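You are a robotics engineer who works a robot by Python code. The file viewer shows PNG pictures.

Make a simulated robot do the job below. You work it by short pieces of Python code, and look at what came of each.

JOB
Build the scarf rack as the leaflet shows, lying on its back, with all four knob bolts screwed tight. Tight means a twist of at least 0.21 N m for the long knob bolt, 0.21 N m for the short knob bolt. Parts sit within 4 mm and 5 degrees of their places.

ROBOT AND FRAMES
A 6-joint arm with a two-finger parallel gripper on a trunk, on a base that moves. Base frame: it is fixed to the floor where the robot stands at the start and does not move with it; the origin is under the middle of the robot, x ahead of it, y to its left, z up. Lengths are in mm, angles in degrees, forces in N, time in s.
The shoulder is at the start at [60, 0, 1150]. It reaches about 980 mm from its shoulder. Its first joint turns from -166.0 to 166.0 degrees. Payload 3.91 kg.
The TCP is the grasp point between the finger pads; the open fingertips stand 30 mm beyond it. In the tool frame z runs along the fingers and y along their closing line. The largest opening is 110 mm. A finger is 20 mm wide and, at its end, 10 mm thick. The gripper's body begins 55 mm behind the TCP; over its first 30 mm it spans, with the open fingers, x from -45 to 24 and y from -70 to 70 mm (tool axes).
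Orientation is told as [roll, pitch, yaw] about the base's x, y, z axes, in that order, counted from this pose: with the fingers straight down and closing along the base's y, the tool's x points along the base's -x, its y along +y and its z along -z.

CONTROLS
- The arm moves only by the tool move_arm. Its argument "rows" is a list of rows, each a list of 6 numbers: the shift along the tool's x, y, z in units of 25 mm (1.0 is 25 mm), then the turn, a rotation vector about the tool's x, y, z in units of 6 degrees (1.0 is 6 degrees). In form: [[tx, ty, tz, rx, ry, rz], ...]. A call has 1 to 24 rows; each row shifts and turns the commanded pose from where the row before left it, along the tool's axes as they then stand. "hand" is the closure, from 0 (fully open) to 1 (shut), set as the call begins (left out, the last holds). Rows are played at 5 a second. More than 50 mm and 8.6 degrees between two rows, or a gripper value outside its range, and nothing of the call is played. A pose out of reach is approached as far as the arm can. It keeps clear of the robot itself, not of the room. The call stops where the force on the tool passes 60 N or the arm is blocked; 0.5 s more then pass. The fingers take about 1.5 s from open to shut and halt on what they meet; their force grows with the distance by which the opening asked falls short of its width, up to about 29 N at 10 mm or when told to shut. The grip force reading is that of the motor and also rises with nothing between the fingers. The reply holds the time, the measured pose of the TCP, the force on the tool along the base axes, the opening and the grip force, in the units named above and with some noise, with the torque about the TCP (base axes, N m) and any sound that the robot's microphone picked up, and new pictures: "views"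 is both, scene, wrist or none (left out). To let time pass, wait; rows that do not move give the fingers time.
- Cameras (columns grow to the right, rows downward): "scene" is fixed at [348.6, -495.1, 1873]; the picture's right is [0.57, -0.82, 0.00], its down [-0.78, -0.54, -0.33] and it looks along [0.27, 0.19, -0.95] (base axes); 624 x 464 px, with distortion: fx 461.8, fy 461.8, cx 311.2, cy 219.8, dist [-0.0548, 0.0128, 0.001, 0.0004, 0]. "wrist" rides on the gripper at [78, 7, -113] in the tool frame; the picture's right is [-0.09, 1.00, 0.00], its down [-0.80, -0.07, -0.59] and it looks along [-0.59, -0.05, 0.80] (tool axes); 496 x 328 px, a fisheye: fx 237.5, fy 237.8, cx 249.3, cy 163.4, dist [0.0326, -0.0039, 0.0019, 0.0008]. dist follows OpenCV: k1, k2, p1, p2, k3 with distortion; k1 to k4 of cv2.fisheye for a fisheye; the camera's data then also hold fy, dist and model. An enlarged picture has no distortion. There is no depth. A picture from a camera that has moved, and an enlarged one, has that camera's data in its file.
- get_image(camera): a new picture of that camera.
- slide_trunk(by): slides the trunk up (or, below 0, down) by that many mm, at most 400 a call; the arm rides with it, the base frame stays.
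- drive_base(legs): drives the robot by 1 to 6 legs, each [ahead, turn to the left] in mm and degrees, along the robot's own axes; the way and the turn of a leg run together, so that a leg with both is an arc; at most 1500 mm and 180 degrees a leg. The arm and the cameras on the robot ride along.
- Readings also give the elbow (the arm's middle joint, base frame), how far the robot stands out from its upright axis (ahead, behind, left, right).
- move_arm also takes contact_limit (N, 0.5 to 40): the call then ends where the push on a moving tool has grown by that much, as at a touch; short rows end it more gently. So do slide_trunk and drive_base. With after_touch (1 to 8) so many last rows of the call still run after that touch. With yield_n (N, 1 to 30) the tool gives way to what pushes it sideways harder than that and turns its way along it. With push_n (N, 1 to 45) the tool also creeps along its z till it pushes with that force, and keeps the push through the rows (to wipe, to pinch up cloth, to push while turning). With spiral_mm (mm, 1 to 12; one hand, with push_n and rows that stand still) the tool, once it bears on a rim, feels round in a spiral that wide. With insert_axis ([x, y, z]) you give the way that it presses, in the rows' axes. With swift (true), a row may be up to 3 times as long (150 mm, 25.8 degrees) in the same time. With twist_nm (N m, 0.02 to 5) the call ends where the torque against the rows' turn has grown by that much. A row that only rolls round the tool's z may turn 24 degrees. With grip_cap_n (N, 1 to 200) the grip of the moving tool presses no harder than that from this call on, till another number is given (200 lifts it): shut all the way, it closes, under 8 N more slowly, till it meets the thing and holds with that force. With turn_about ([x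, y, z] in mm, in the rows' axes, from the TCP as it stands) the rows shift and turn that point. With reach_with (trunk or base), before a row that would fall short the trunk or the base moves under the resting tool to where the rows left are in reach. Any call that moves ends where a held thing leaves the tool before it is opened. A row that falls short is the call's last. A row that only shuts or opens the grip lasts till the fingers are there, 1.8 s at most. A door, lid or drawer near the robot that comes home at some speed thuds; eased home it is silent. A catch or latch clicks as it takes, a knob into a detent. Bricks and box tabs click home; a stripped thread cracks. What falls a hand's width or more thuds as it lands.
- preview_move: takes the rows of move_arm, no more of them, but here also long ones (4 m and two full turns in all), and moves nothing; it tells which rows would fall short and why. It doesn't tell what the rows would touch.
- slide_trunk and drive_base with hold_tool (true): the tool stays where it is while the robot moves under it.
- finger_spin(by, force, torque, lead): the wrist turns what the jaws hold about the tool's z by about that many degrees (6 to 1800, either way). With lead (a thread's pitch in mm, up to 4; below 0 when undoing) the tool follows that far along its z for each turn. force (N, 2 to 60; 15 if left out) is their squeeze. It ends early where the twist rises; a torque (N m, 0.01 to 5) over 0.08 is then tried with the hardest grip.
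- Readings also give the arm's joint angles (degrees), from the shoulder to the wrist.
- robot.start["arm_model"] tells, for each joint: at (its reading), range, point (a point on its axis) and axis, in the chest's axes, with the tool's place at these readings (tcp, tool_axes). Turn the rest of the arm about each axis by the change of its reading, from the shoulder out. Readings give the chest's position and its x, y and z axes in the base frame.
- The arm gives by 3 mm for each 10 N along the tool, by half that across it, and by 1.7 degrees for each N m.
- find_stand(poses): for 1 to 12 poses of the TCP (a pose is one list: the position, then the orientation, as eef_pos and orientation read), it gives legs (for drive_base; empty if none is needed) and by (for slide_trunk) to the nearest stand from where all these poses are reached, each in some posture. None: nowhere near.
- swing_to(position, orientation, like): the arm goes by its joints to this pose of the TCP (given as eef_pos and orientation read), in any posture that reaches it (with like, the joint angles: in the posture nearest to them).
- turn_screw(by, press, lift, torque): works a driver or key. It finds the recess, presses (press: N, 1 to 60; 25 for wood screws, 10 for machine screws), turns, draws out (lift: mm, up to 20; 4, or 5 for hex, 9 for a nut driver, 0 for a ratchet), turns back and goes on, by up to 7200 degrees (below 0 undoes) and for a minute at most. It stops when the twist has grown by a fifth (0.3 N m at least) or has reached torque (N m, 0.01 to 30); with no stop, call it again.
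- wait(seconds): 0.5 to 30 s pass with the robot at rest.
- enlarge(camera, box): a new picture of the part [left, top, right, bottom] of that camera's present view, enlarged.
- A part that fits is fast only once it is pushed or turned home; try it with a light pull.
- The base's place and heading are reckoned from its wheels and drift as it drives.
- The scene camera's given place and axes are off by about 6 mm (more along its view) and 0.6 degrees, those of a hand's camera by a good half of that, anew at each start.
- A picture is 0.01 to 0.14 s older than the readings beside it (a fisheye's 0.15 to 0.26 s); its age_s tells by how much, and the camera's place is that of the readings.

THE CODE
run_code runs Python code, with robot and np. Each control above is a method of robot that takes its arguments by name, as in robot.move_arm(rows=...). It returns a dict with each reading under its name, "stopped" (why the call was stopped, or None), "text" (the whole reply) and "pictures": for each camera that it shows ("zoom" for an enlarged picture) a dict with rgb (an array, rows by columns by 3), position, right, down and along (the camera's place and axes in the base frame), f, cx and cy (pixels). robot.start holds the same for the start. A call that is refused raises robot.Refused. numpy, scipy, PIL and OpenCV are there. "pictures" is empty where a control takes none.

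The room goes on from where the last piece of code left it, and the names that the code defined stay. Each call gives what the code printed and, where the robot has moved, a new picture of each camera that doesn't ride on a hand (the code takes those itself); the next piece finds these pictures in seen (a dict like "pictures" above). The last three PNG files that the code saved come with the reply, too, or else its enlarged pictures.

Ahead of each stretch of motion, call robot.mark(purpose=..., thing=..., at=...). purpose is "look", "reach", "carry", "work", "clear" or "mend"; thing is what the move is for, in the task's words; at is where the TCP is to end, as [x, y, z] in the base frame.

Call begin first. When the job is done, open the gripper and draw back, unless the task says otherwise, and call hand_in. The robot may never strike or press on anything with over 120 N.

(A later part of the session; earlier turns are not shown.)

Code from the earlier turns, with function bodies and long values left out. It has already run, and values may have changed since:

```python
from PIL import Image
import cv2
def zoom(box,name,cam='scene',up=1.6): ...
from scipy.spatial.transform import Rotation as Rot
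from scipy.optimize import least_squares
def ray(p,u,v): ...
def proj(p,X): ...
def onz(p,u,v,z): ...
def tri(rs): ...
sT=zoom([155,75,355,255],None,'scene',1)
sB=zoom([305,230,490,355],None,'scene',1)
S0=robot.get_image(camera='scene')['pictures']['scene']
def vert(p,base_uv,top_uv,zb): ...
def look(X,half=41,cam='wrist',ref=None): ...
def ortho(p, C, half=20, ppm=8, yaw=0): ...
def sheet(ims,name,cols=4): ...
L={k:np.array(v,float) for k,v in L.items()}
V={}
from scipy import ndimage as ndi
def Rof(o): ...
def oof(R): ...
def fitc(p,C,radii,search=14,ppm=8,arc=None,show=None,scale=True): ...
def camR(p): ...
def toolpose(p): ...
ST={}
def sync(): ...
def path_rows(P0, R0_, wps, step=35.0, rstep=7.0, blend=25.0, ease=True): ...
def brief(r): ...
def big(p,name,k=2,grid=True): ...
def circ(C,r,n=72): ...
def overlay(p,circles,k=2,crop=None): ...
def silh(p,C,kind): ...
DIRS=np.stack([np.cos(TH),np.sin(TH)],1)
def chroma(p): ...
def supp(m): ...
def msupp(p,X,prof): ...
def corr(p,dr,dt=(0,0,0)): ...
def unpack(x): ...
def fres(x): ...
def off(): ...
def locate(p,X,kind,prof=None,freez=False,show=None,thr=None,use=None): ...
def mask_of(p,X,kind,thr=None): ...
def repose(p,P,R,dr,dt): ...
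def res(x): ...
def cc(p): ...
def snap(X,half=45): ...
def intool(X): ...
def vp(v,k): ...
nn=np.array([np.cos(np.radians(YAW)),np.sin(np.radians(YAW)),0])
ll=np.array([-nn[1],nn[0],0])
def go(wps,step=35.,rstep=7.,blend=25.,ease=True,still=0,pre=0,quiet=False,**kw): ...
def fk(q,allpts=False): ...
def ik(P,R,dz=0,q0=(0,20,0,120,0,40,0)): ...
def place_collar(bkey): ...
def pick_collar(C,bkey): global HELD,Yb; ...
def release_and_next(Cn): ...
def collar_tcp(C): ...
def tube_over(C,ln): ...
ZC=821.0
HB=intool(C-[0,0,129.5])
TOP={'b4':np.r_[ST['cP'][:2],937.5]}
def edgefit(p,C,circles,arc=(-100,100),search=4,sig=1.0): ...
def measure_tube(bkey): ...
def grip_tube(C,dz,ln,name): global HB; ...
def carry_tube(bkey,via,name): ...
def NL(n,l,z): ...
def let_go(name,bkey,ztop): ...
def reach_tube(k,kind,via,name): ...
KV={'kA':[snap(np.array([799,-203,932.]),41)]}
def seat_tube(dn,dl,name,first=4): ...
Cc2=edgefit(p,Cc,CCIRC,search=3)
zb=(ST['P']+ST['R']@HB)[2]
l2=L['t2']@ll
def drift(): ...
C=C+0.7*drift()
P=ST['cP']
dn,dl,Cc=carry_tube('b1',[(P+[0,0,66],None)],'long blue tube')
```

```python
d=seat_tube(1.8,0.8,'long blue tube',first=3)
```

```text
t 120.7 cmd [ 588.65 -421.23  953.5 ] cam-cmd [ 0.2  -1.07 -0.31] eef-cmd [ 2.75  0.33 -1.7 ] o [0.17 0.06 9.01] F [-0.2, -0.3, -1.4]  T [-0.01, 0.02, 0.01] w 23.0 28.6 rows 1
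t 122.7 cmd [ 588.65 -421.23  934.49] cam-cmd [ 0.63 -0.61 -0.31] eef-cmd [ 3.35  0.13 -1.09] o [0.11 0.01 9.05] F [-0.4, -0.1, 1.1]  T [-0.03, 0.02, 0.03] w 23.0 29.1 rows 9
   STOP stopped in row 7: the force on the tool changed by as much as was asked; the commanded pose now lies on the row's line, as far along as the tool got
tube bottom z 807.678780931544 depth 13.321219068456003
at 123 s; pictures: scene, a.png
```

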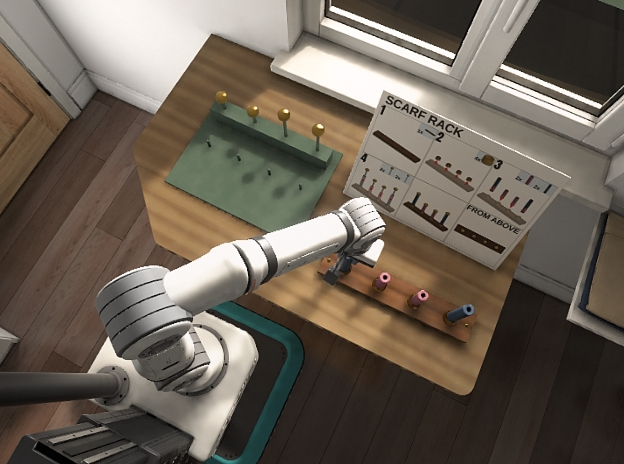

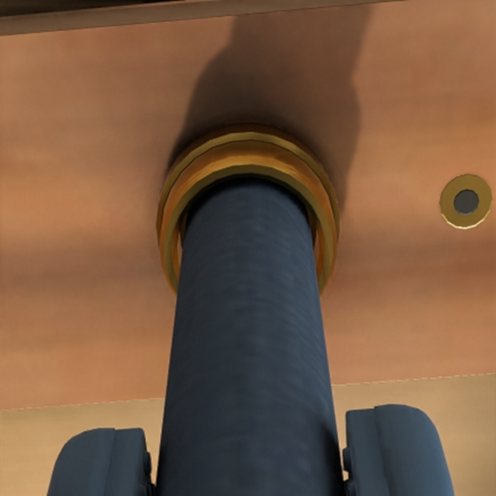

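```python
L['b1'][:2]=Cc[:2]
# recalibrate the scene camera against points known in the present frame
sT2=zoom([155,75,355,255],None,'scene',1)
known=[(sT,(183,144.5),[664.6,51.5,866.4]),(sT,(255,156),[676.5,-36.2,916]),(sT,(340,195),[689.3,-125.4,916]),(sT,(427.5,258),[701.8,-215.6,866.4]),
(sT,(168,265.5),[567.5,11.5,808.3]),(sT,(246.5,243.5),[631,-39,808.3]),(sT,(326,296),[630.7,-140.3,808.3]),(sT,(408.5,367),[616.2,-250.4,807.6]),
(sB,(132,143.5),[587.3,-421.3,806]),(sB,(247.5,198),[600.8,-510.8,806]),(sB,(366,254),[614.2,-599,806]),(sB,(487.5,312),[627.5,-687,806])]
def sc_(p,x):
    q=dict(p); Rn=Rot.from_rotvec(np.radians(x[3:])).as_matrix()@camR(p); q['right'],q['down'],q['along']=Rn.T; q['position']=p['position']+x[:3]; return q
f=lambda x:np.r_[np.concatenate([proj(sc_(p,x),np.array(X))[0]-uv for p,uv,X in known]),x[:3]/15,x[3:]/1.0]
SX=least_squares(f,np.zeros(6)).x; print(SX,f(SX))
q=sc_(sT,SX)
blk=vert(q,(492,242),(493.5,222),787.5); print(blk)
for b,t in [((237,86),(228,58)),((314,121),(307.5,95)),((392,157),(386.5,103)),((472,193),(473.5,142))]: print('bolt',*vert(q,b,t,blk[1][2]))
print(tri([ray(vp('v1','t1'),163,362),ray(vp('v2','t2'),225,286),ray(q,228,58)]))
sheet([KV['kA'][0]['rgb'],KV['kB'][0]['rgb'],KV['kB'][1]['rgb']],'a.png',3)
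big({'rgb':V['v2']['t2']['rgb'][220:340,150:300]},'b.png',6)
```

```text
[-7.41  0.07  6.52 -0.18  0.21 -0.31] [ 1.38  0.52 -0.89  0.18 -0.74 -0.19  0.87 -0.37 -0.61 -0.74 -0.37 -0.22  0.54  0.28  0.04  0.39 -0.81 -0.19  0.76  0.65  0.41  0.35 -0.48 -0.68
 -0.49  0.    0.43 -0.18  0.21 -0.31]
(array([ 781.44, -237.69,  787.5 ]), array([ 781.46, -237.73,  834.22]), [0.04, 0.04])
bolt [759.6   67.45 834.22] [759.61  67.44 884.63] [0.01, 0.01]
bolt [771.79 -22.85 834.22] [771.52 -22.59 883.36] [0.38, 0.38]
bolt [ 783.37 -112.67  834.22] [ 783.4  -112.72  935.78] [0.06, 0.06]
bolt [ 795.82 -202.17  834.22] [ 795.82 -202.16  935.05] [0.0, 0.0]
(array([758.76,  66.08, 885.87]), [1.44, 0.92, 0.61])
at 123 s; pictures: a.png, b.png
```

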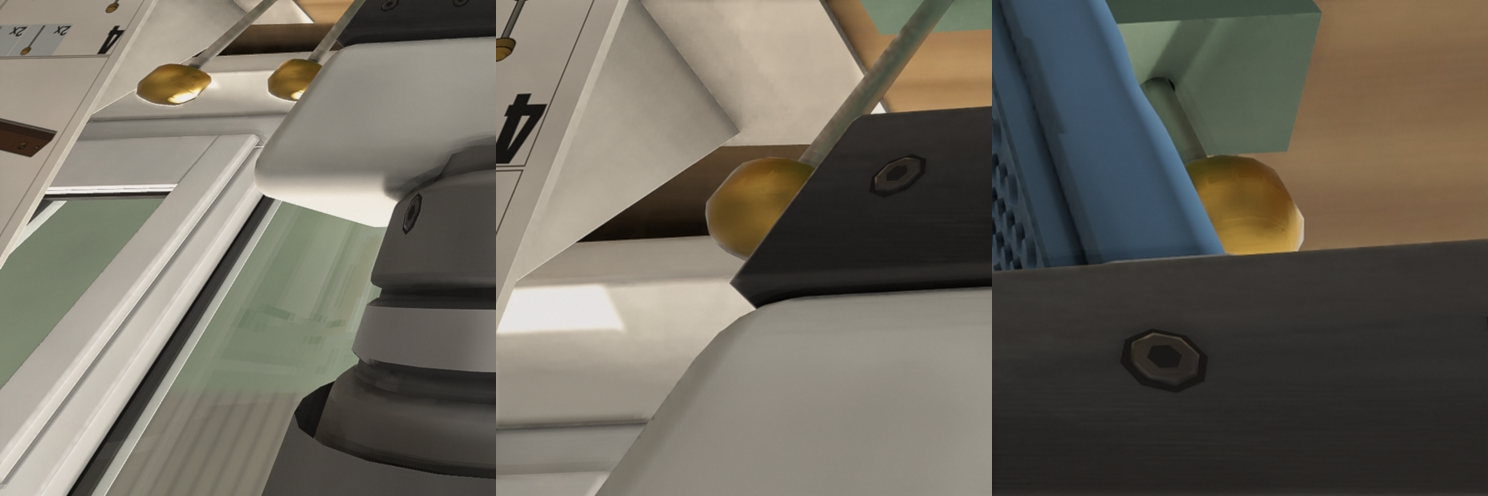

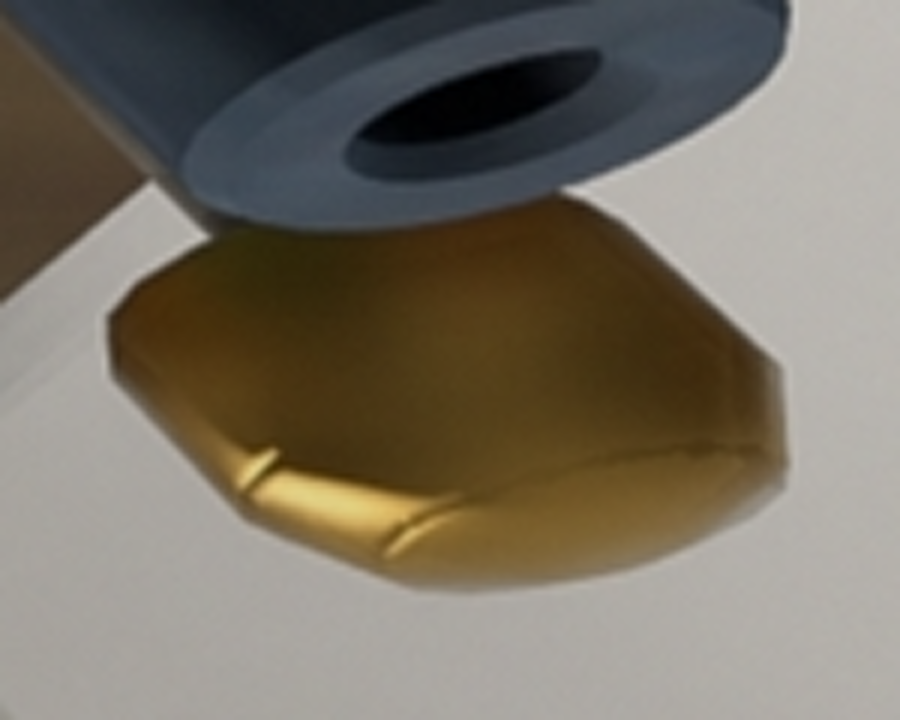

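```python
z=zoom([255,30,420,150],'a.png',up=1.5); qs=sc_(z,SX)
big(KV['kB'][0],'b.png',1.5); big(KV['kA'][0],'c.png',1.5)
```

```text
at 123 s; pictures: a.png, b.png, c.png
```

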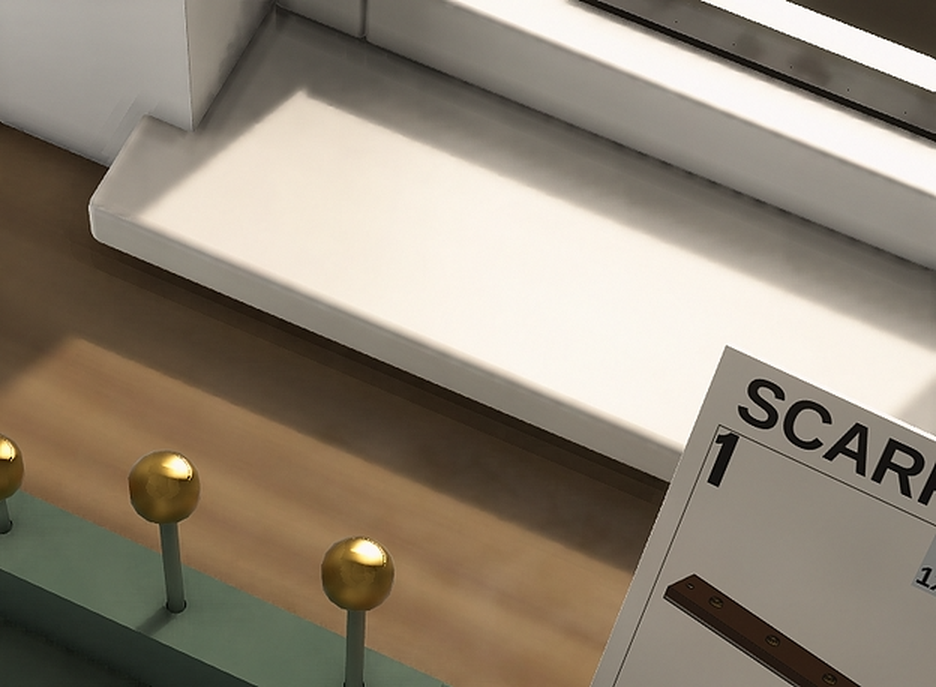

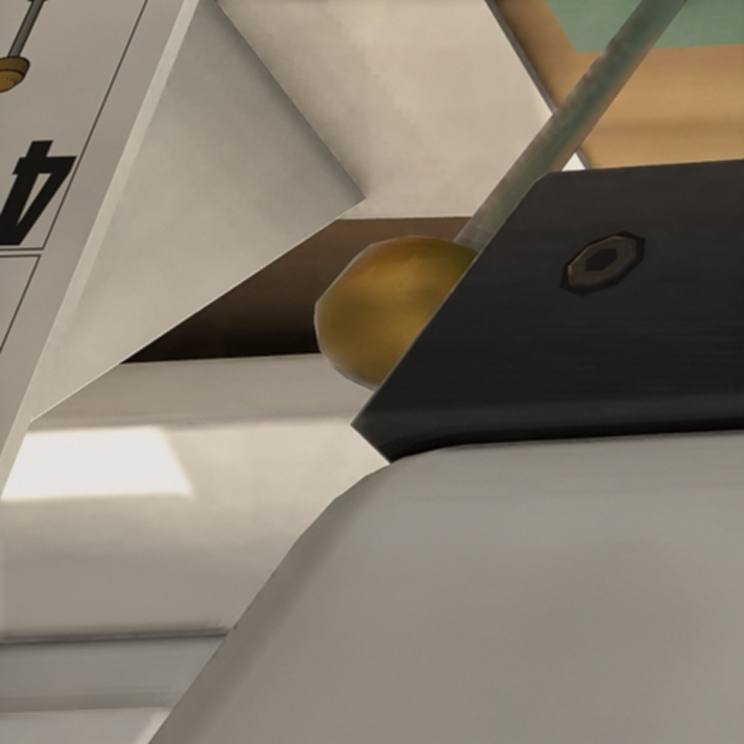

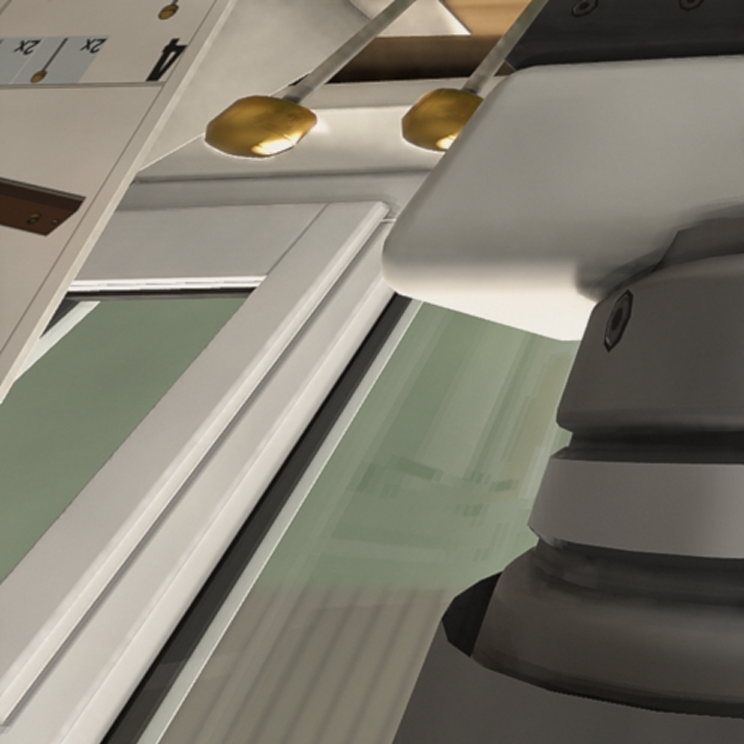

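```python
o,d1=ray(qs,140/1.5,225/1.5); _,d2=ray(qs,680/1.5,452/1.5); nrm=np.cross(d1,d2)
ow,dw=ray(cc(KV['kB'][0]),200/1.5,424/1.5); X=ow+dw*((o-ow)@nrm)/(dw@nrm); print('sill n,z',X@nn,X[2])
o,d=ray(qs,726/1.5,346/1.5); tt=np.linspace(600,1200,601); Xs_=o+tt[:,None]*d; Bc=onz(sc_(S0,SX),343,192,784)
i=np.argmin(abs((Xs_-Bc)@ll)); print('leaflet',Bc@nn,Bc@ll,Xs_[i]@nn,Xs_[i][2])
K={'k1':np.array([759.4,67.0,885.]),'k2':np.array([771.5,-22.7,885.]),'k3':np.array([783.5,-112.6,935.4]),'k4':np.array([795.8,-202.2,935.4])}
print({k:(v@nn,v@ll) for k,v in K.items()})
assert X@nn>850
let_go('long blue tube','b1',937.5)
robot.mark(purpose='reach',thing='short knob bolt',at=list(K['k2']+[0,0,15]))
P=ST['cP']; k=K['k2']
go([(P+[0,0,64],None),(NL(690,k@ll-25,985),None),(k+[0,0,58],None)],blend=30,step=45,still=4,hand=0.5)
print(drift())
p=snap(k+[0,0,-10],50); big(p,'a.png'); Image.fromarray(ST['pic']['rgb']).save('b.png')
```

```text
sill n,z 933.882674228437 823.1994553826107
leaflet 697.6317078251645 -423.35124716196066 896.5689300051005 969.7090267010902
{'k1': (np.float64(760.531635005643), np.float64(-52.62121393167709)), 'k2': (np.float64(758.4504924127356), np.float64(-143.10971511004774)), 'k3': (np.float64(756.2392940927605), np.float64(-233.78011051003338)), 'k4': (np.float64(754.3713326144759), np.float64(-324.2011297473526))}
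released 45.9 [ 0.7  -0.62 -0.53] [ 3.35  0.13 -1.39]
t 127.0 cmd [771.5 -22.7 943. ] cam-cmd [-0.66 -0.98 -1.94] eef-cmd [ 0.5 -1.1 -0.6] o [0.21 0.01 9.09] F [-0.1, 1.1, -0.1] [0.28, -0.01, 0.19] T [-0.02, 0.0, 0.05] w 55.0 0.2 rows 17
[-0.53 -1.49 -0.32]
at 127 s; pictures: scene, a.png, b.png
```

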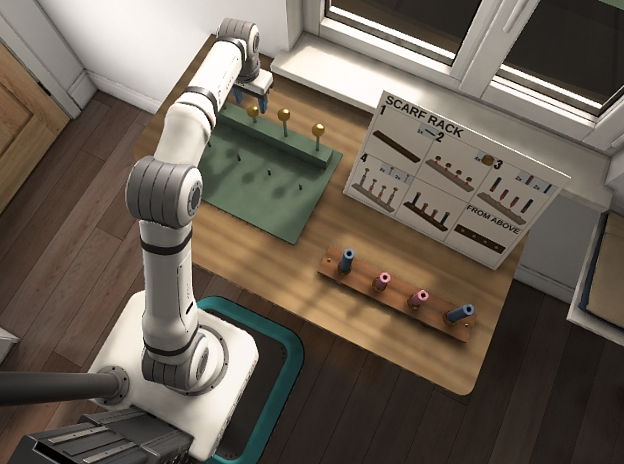

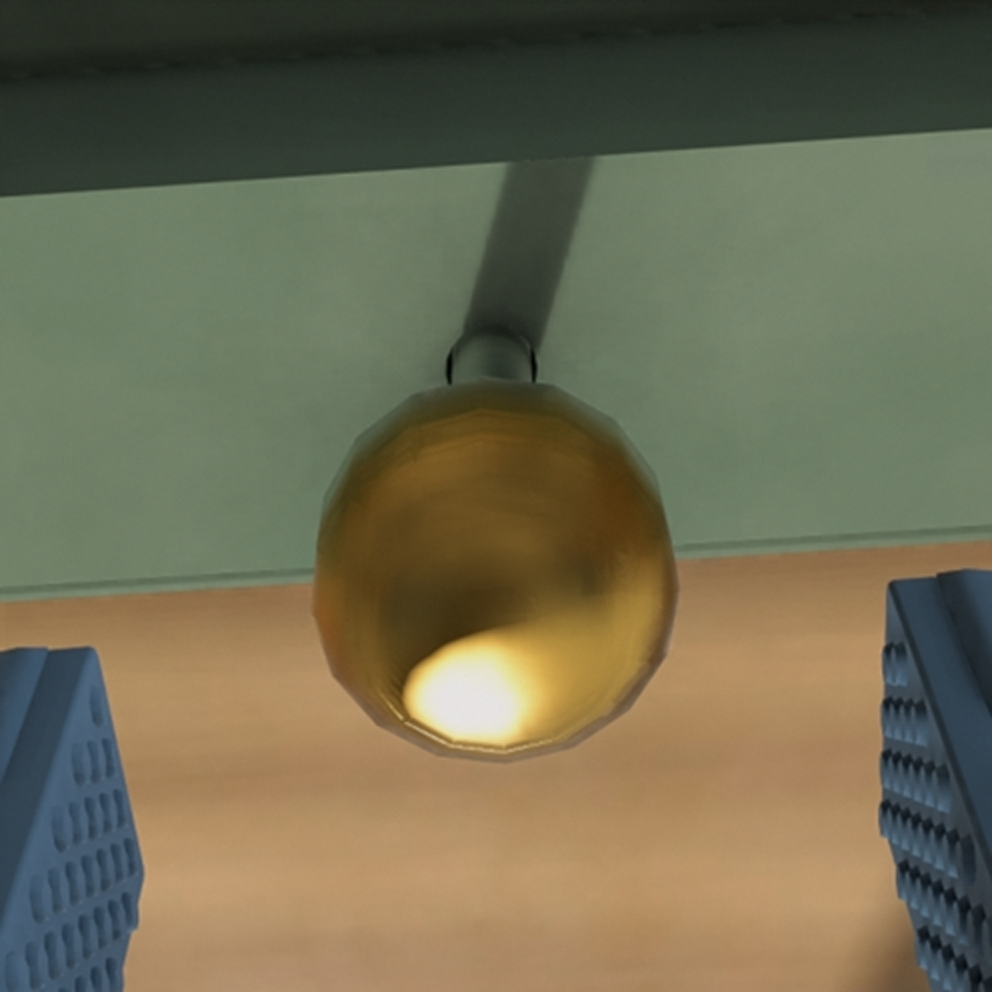

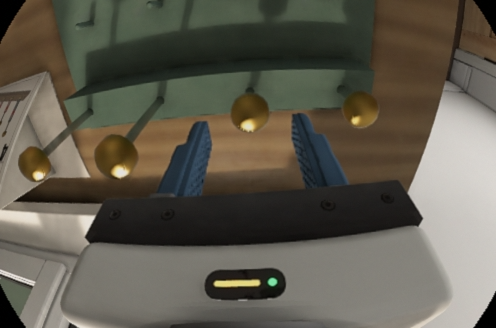

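```python
q=cc(p); hole=onz(q,492/2-.25,368/2-.25,834.2); print('hole',hole, np.linalg.norm(onz(q,446/2,372/2,834.2)-onz(q,538/2,366/2,834.2)), np.linalg.norm(onz(q,452/2,372/2,834.2)-onz(q,533/2,366/2,834.2)))
pts=np.array([(315,590),(313,612),(335,680),(385,732),(440,757),(503,763),(570,748),(630,712),(668,655),(679,592),(668,530),(655,478),(612,420),(550,385),(485,379),(415,392),(355,440),(322,515)])/2-.25
s_=(pts@DIRS.T).max(0)
for zc in (883,885,887):
    f=lambda x:msupp(q,[x[0],x[1],zc],[(-x[3],x[2]),(x[3],x[2])])-s_
    so_=least_squares(f,[771,-22,14,4]); print(zc,so_.x,np.abs(f(so_.x)).max())
views=[snap(K[k],41) for k in ['k1','k3','k4']]
sheet([overlay(cc(v),[(K[k]+[0,0,4],14.3),(K[k]-[0,0,4],14.3)],1) for v,k in zip(views,['k1','k3','k4'])]+[overlay(vp('v2','t2'),[(K['k1']+[0,0,4],14.3),(K['k1']-[0,0,4],14.3)],1),overlay(cc(KV['kA'][0]),[(K['k4']+[0,0,4],14.3),(K['k4']-[0,0,4],14.3)],1)],'a.png',3)
```

```text
hole [771.71 -22.74 834.2 ] 9.457099138721249 8.331297526975106
883 [772.45 -22.75  15.09   5.44] 1.7325244931162729
885 [771.55 -22.83  14.91   5.37] 1.7325244518557383
887 [770.64 -22.91  14.73   5.31] 1.7325244423195727
at 127 s; pictures: a.png
```

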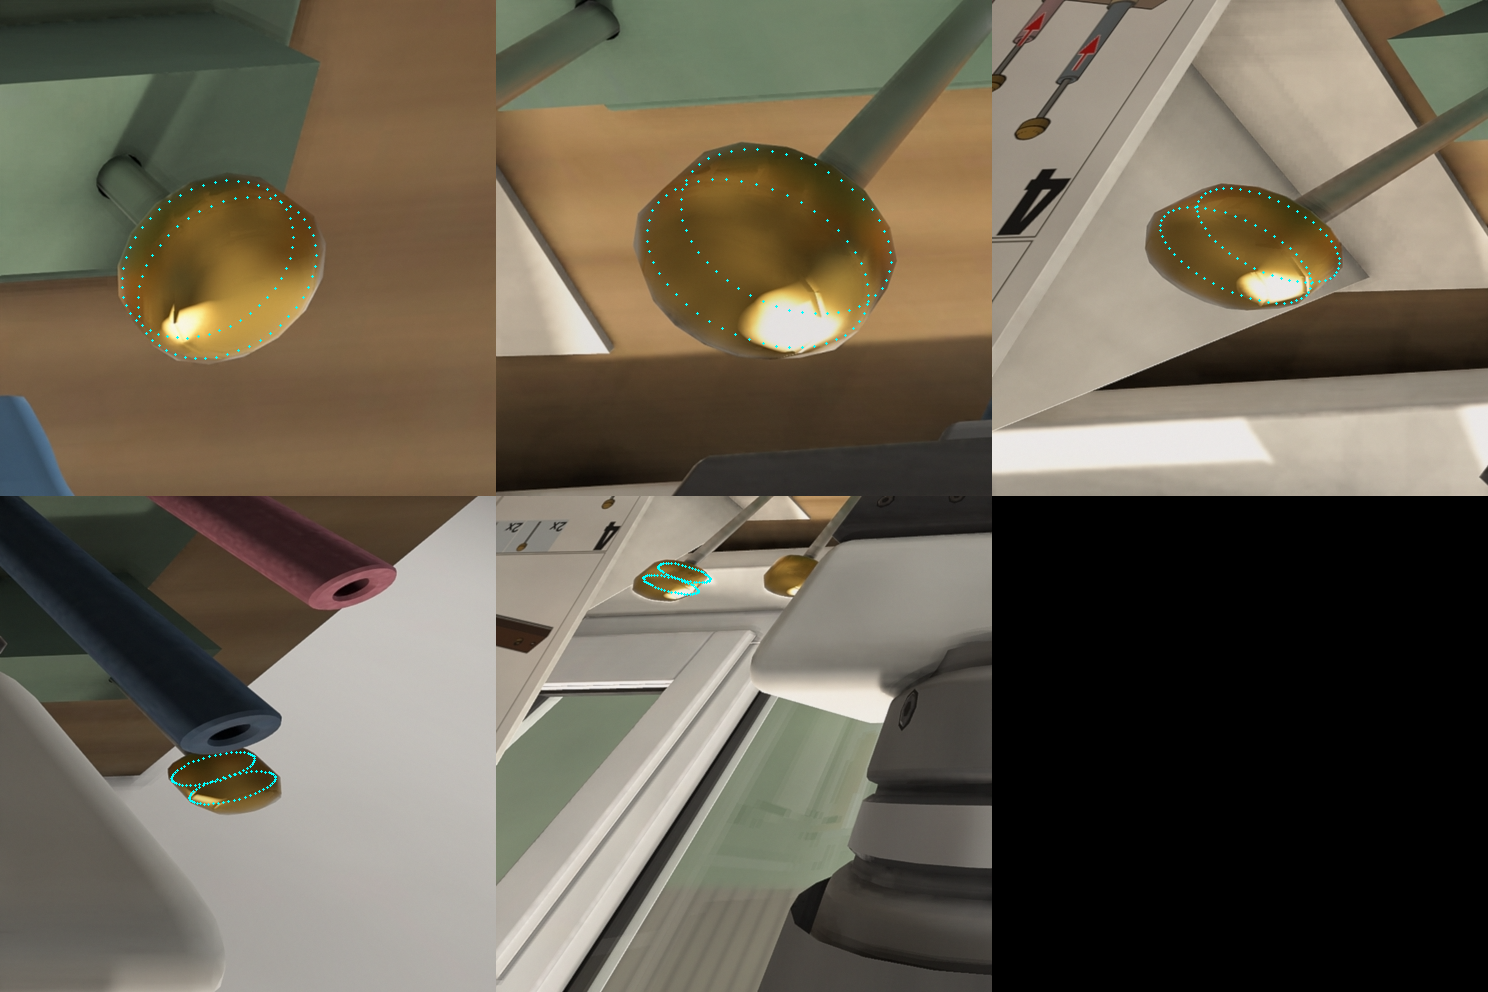

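```python
KPROF=[(-5.3,14.9),(5.3,14.9)]
def knobfit(p,C,search=3):
    # outline fit: image gradient along the model's convex outline
    q=cc(p); g=np.log(ndi.gaussian_filter(q['rgb'].astype(np.float32),(1.2,1.2,0))+12); gx=np.gradient(g,axis=1); gy=np.gradient(g,axis=0)
    def sc(d,ret=False):
        P2=proj(q,np.vstack([circ(C+[d[0],d[1],dz],r_,120) for dz,r_ in KPROF])); a=P2[(P2@DIRS.T).argmax(0)]
        if ret: return a
        e=sum((ndi.map_coordinates(gx[...,c],a.T[::-1],order=1)*DIRS[:,0]+ndi.map_coordinates(gy[...,c],a.T[::-1],order=1)*DIRS[:,1])**2 for c in range(3))
        return np.mean(e**.3)
    gs=np.arange(-search,search+.01,.2); S_=np.array([[sc((a,b)) for b in gs] for a in gs]); i=np.unravel_index(S_.argmax(),S_.shape)
    d=(gs[i[0]],gs[i[1]]); im=cv2.resize(q['rgb'],None,fx=2,fy=2,interpolation=cv2.INTER_CUBIC)
    for u,v in sc(d,True): cv2.circle(im,(int(2*u+.5),int(2*v+.5)),2,(0,255,255),-1)
    return C+[d[0],d[1],0],im
C=np.array([771.4,-23.3,885.]); G=C+[0,0,14]
robot.mark(purpose='reach',thing='short knob bolt',at=list(G))
go([(G,None)],step=25,still=2)
C2,im=knobfit(snap(C,50),C); print(C2,intool(C2),drift()); Image.fromarray(im).save('a.png')
```

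```text
t 128.2 cmd [771.4 -23.3 899. ] cam-cmd [-0.38  0.35 -0.03] eef-cmd [3.  1.5 0.6] o [ 0.07 -0.06  9.08] F [-0.3, -0.4, 0.1] [-0.23, -0.23, -0.39] T [0.0, 0.0, 0.0] w 55.0 0.0 rows 5
[770.6 -24.3 885. ] [ 0.96 -0.88 14.  ] [0.86 0.48 1.23]
at 128 s; pictures: scene, a.png
```

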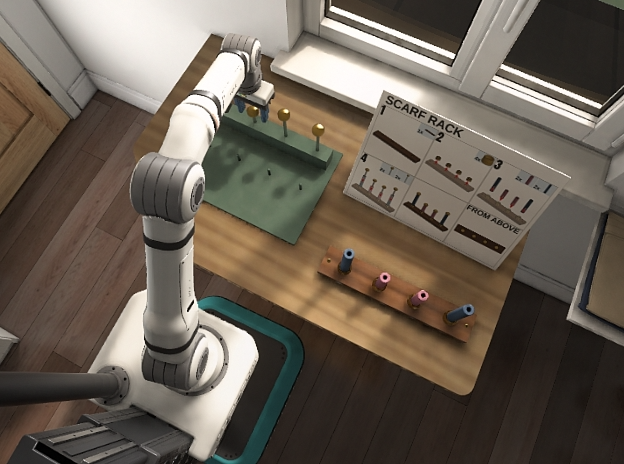

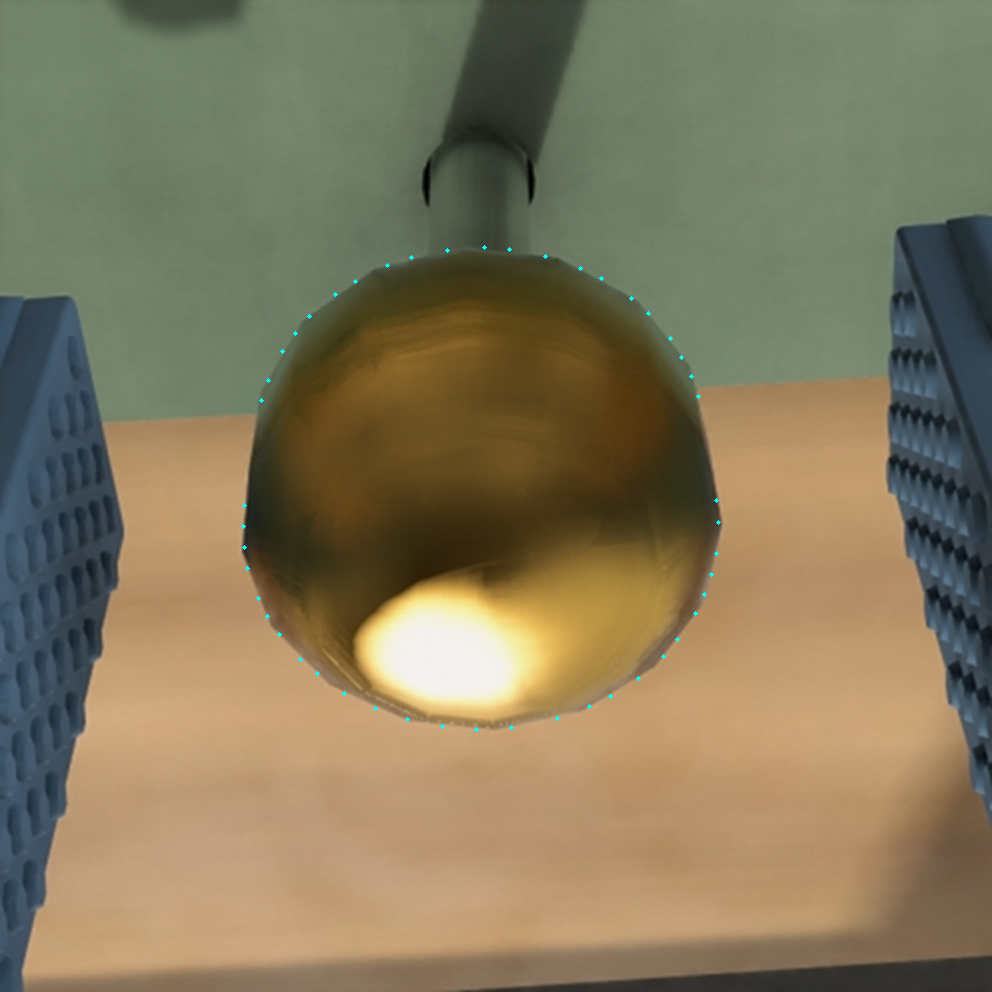

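```python
r=go([(ST['cP']-0.6*nn-0.8*ll,None)],ease=False,hand=1.0,still=4)
C2,im=knobfit(snap(C,50),C); HK=intool(C2); print(C2,HK)
assert 27<r['grip_width']<32
P=ST['cP']; tip=98+14   # tip below the TCP, estimated
Tt=TOP['b3']; T=Tt+[0,0,tip+22]
robot.mark(purpose='carry',thing='short knob bolt',at=list(Tt+[0,0,30]))
go([(P+[0,0,85],None),(NL(660,-260,1030),None),(NL(565,-600,1035),None),(T,None)],blend=25,step=42,still=4)
print(drift())
pk=snap(ST['cP']-[0,0,14],50); C3,im2=knobfit(pk,ST['cP']-[0,0,14]); print(intool(C3))
p=snap(Tt+[0,0,8],41); 
sheet([im,im2],'b.png'); Image.fromarray(overlay(cc(p),[(Tt,10.5),(Tt,5.5),(ST['cP']-[0,0,tip],4)],2)).save('a.png')
```

```text
t 129.9 cmd [770.93 -24.18 899.  ] cam-cmd [ 0.74 -1.24  0.06] eef-cmd [ 2.17  0.48 -0.5 ] o [0.02 0.02 9.04] F [-0.2, -1.2, 1.4] [0.0, 0.04, 0.97] T [0.0, 0.03, 0.01] w 28.9 28.5 rows 5
[770.4 -24.5 885. ] [ 0.57 -0.23 14.  ]
t 134.4 cmd [ 614.89 -599.77 1021.3 ] cam-cmd [ 2.95 -0.8  -0.28] eef-cmd [ 2.81  0.37 -1.  ] o [ 0.18 -0.03  8.99] F [1.0, 0.1, -1.1] [0.12, -0.1, -0.94] T [-0.01, 0.01, 0.02] w 28.9 28.7 rows 22
[ 2.43 -0.66  0.31]
[ 0.43 -0.18 14.  ]
at 134 s; pictures: scene, b.png, a.png
```

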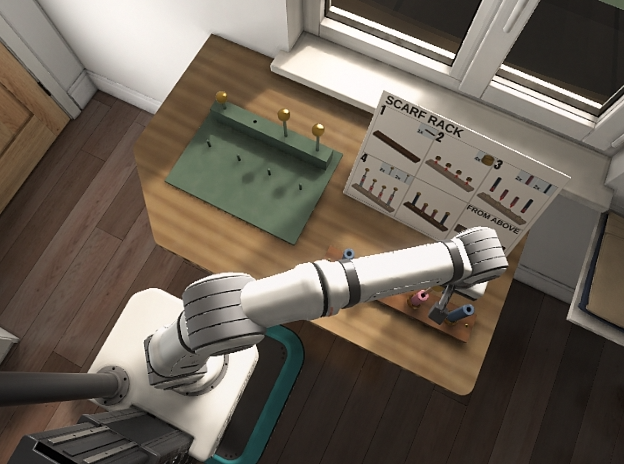

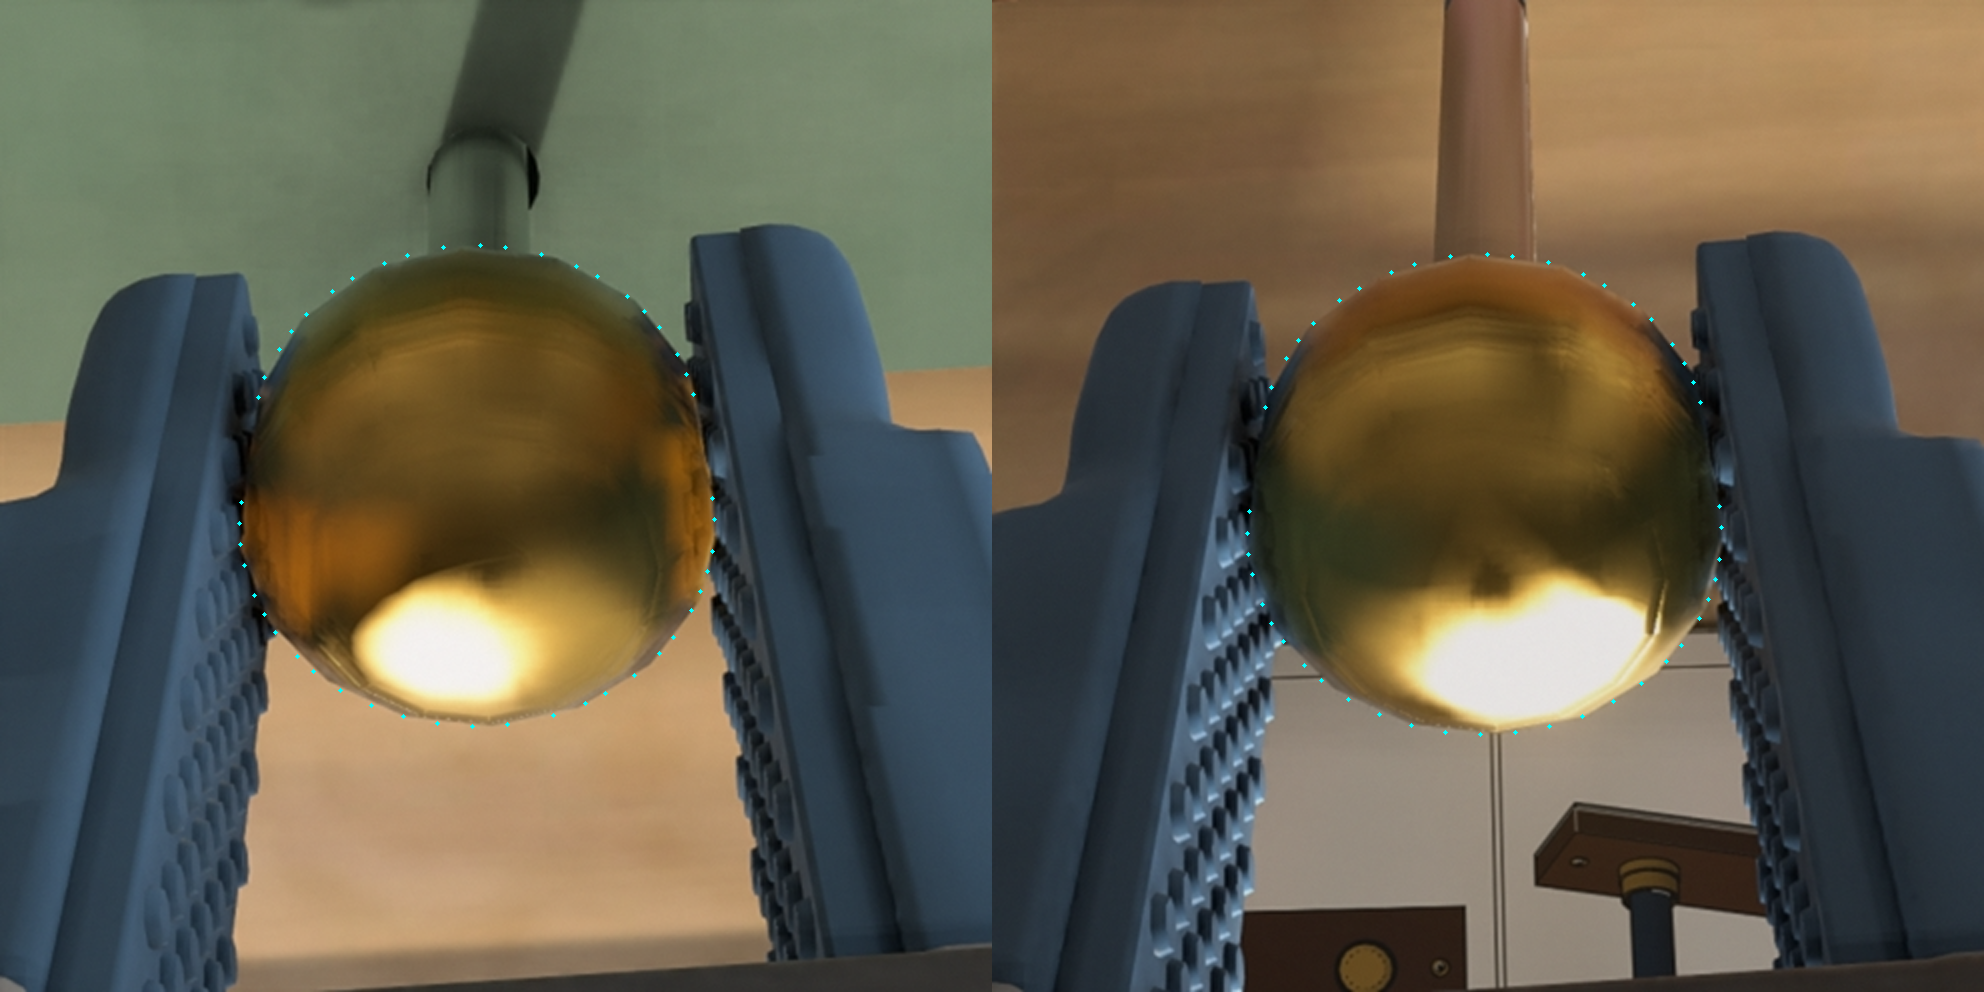

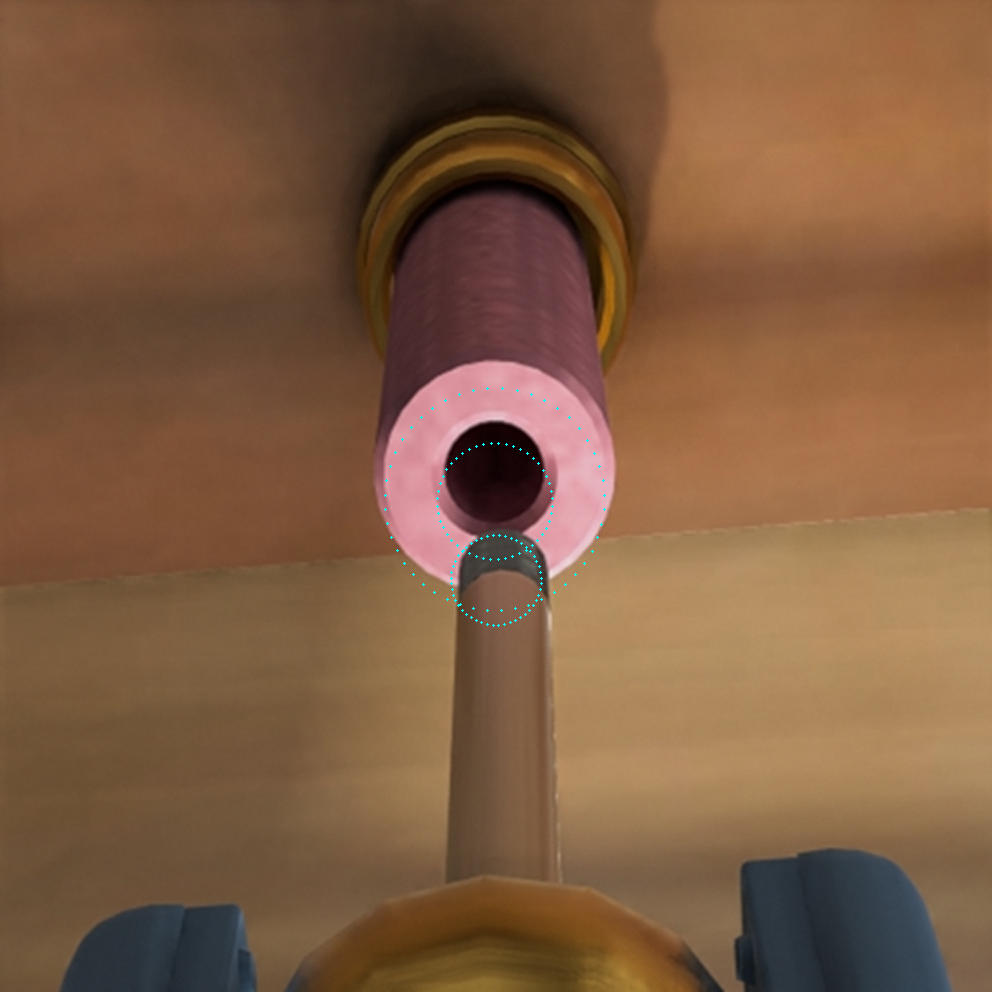

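```python
def measure_bolt(Tt,tip):
    p=snap(Tt+[0,0,3],41); Xt=ST['cP']-tip*ST['R'][:,2]*-1
    T2=edgefit(p,Tt,[(0,10.5)],arc=(-130,130),search=4); X2_=edgefit(p,Xt,[(0.7,4.0)],arc=(-80,80),search=2.5)
    Image.fromarray(overlay(cc(p),[(T2,10.5),(X2_+[0,0,.7],4)],2)).save('a.png')
    d=T2-X2_; print('tip off',(X2_-Xt)@nn,(X2_-Xt)@ll,'top',T2,'shift',d@nn,d@ll,'drift',drift()); return d@nn,d@ll,T2
robot.mark(purpose='carry',thing='short knob bolt',at=list(Tt+[0,0,30]))
go([(ST['cP']-1.0*nn-0.4*ll+[0,0,-16],None)],step=12,ease=False,still=3)
dn,dl,T2=measure_bolt(Tt,tip)
```

```text
t 135.5 cmd [ 613.97 -600.33 1005.3 ] cam-cmd [ 2.06  0.62 -2.5 ] eef-cmd [ 2.53  1.23 -1.6 ] o [ 0.09 -0.01  9.02] F [-0.2, 0.0, -1.0] [-0.1, -0.08, -1.58] T [0.02, 0.02, 0.01] w 28.9 29.0 rows 5
tip off -0.9418171156726343 0.383783745636103 top [ 612.42 -600.44  887.3 ] shift -0.6220695686166902 -0.420778038765555 drift [ 1.84  0.47 -1.1 ]
at 136 s; pictures: scene, a.png
```

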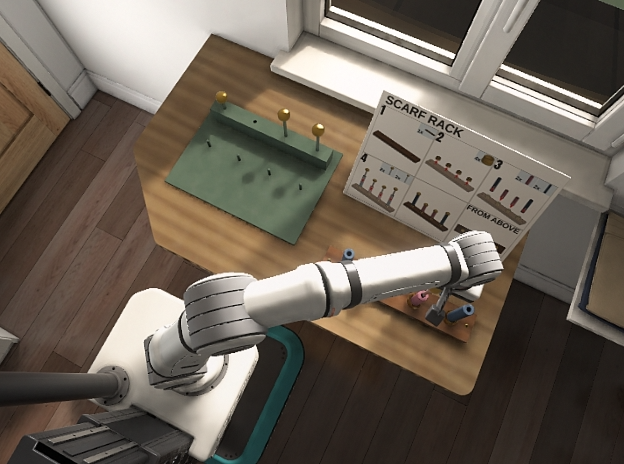

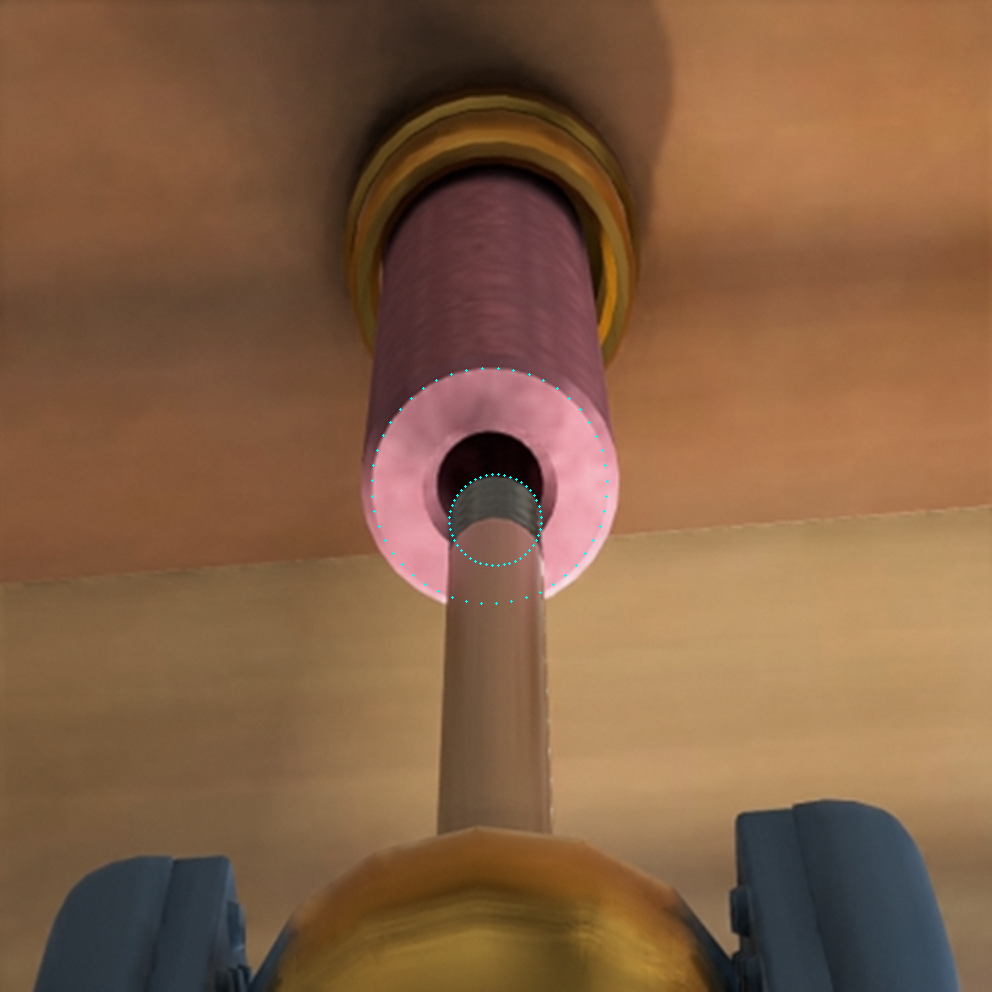

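```python
def insert_bolt(P1,P2,name,limit=5):
    # P1: TCP with the tip just in the bore, P2: TCP a little below the expected touch
    robot.mark(purpose='carry',thing=name,at=list(P2+[0,0,8]))
    P0,Rr=ST['cP'].copy(),ST['cR'].copy(); e0=ST['P']-P0
    r1,Pa,_=path_rows(P0,Rr,[(P1,None)],step=4,ease=False)
    r2,Pb,_=path_rows(Pa,Rr,[(P2+[0,0,22],None)],step=15,ease=False)
    r3,Pc,_=path_rows(Pb,Rr,[(P2,None)],step=2.5,ease=False)
    r=robot.move_arm(rows=r1+r2+r3,contact_limit=limit); ST['r']=r; a,b=sync()
    z=(a[2]+r['eef_pos'][2]+0.5)/2+0.7
    ST['cP']=np.r_[P2[:2],z if r['stopped'] else P2[2]]
    print(r['stopped'],'rows',len(r1),len(r2),len(r3)); print(r['text']); print('cam',a,b,'cmd',ST['cP'])
    return r
P=ST['cP']
r=insert_bolt(P-0.2*nn-0.3*ll+[0,0,-12],np.array([614.3,-600.1,807+tip-9.]),'short knob bolt')
big(snap(Tt,60),'a.png')
```

```text
stopped in row 18: the force on the tool changed by as much as was asked; the commanded pose now lies on the row's line, as far along as the tool got rows 4 5 9
clock: 141.1
eef_pos: [616.1, -599.1, 911.5]
orientation: [0.1, 0.0, 9.0]
contact_force: [2.4, 1.7, -2.2]
wrist_torque: [-0.01, -0.01, -0.03]
grip_width: 28.9
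gripper_force: 28.7
joint angles: [51.1, 22.9, 0.0, 94.6, 0.1, 62.5, -50.5]
elbow: [357.6, -369.4, 1255.6]
joints allow a turn about the tool's z of: [220.0, -120.0]
trunk travel left (down, up): [-326.0, 284.0]
robot x, y, heading: [155.2, -256.3, 9.5]
stands out: [453.0, 260.0, 263.0, 474.0]
chest position: [155.6, -255.2, 901.6]
chest axes: [[0.986, 0.167, -0.0004], [-0.167, 0.986, 0.0], [0.0004, 0.0001, 1.0]]
stopped in row 18: the force on the tool changed by as much as was asked; the commanded pose now lies on the row's line, as far along as the tool got
cam [ 615.08 -600.27  911.58] [0.1 0.  9.1] cmd [ 614.3  -600.1   912.49]
at 141 s; pictures: scene, a.png
```

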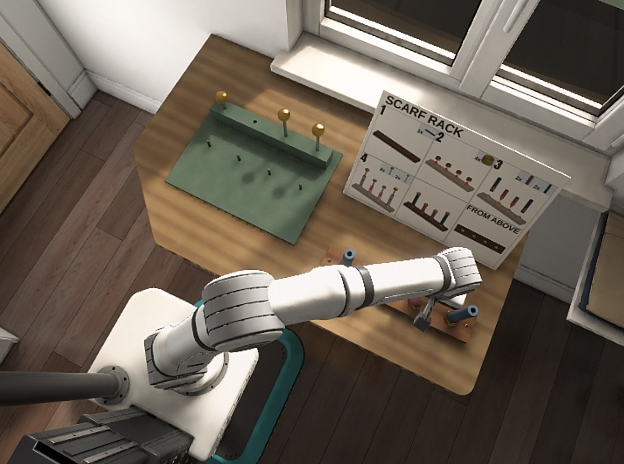

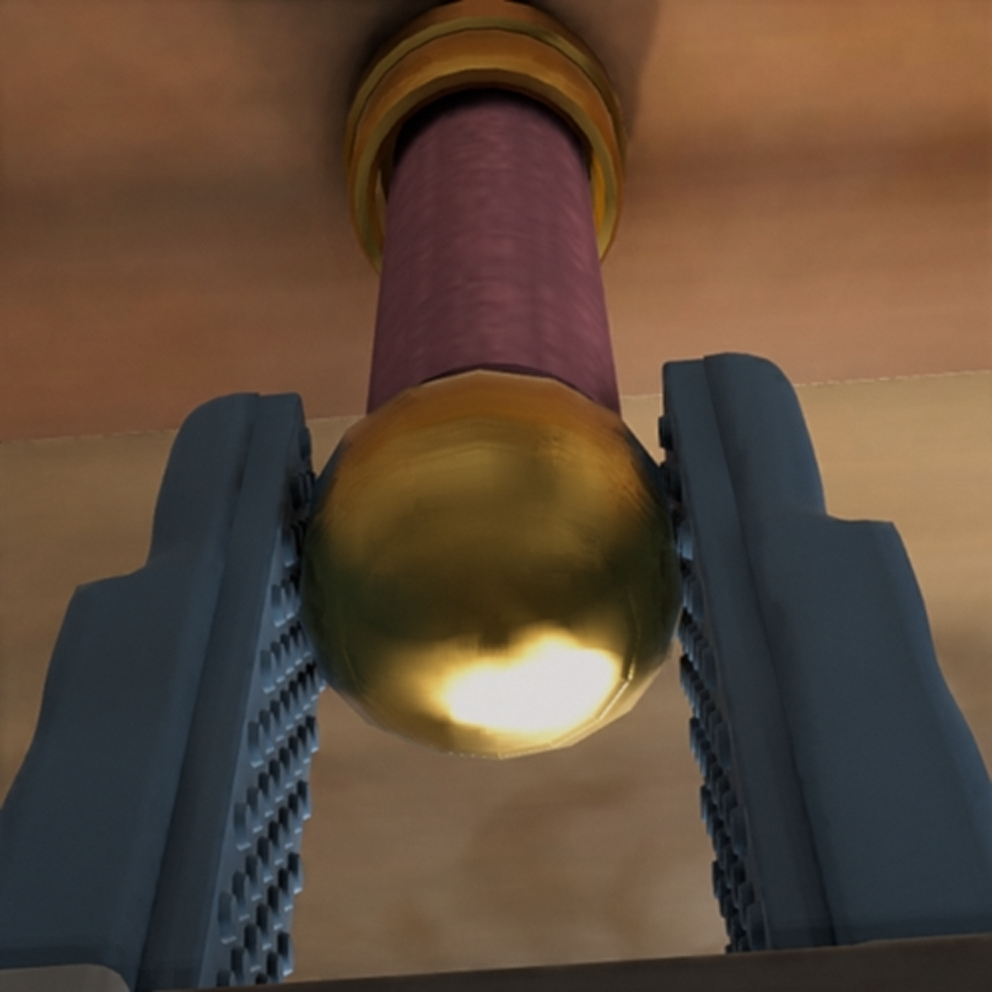

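```python
robot.mark(purpose='work',thing='short knob bolt',at=list(ST['cP']-[0,0,5]))
r=robot.finger_spin(by=1800,lead=1.25,force=15); ST['r']=r; print(r['text']); print(sync())
Image.fromarray(ST['pic']['rgb']).resize((992,656),Image.LANCZOS).save('a.png')
```

```text
clock: 201.8
eef_pos: [616.7, -600.5, 908.9]
orientation: [-0.3, 0.5, 168.0]
contact_force: [-0.2, 1.2, 0.2]
mean force: [-0.28, -0.07, 0.24]
wrist_torque: [0.02, 0.03, 0.02]
grip_width: 45.3
gripper_force: 0.1
joint angles: [51.3, 22.9, 0.0, 95.3, 0.5, 61.5, 150.0]
elbow: [355.9, -371.8, 1254.7]
trunk travel left (down, up): [-326.0, 284.0]
robot x, y, heading: [155.2, -256.3, 9.5]
stands out: [492.0, 260.0, 263.0, 478.0]
chest position: [155.4, -255.3, 901.7]
chest axes: [[0.986, 0.167, -0.0001], [-0.167, 0.986, 0.0], [0.0001, 0.0, 1.0]]
fingers rolled: 1100.0
strokes: 7
(array([ 615.74, -602.26,  909.19]), array([ -0.24,   0.47, 168.07]))
at 202 s; pictures: scene, a.png
```

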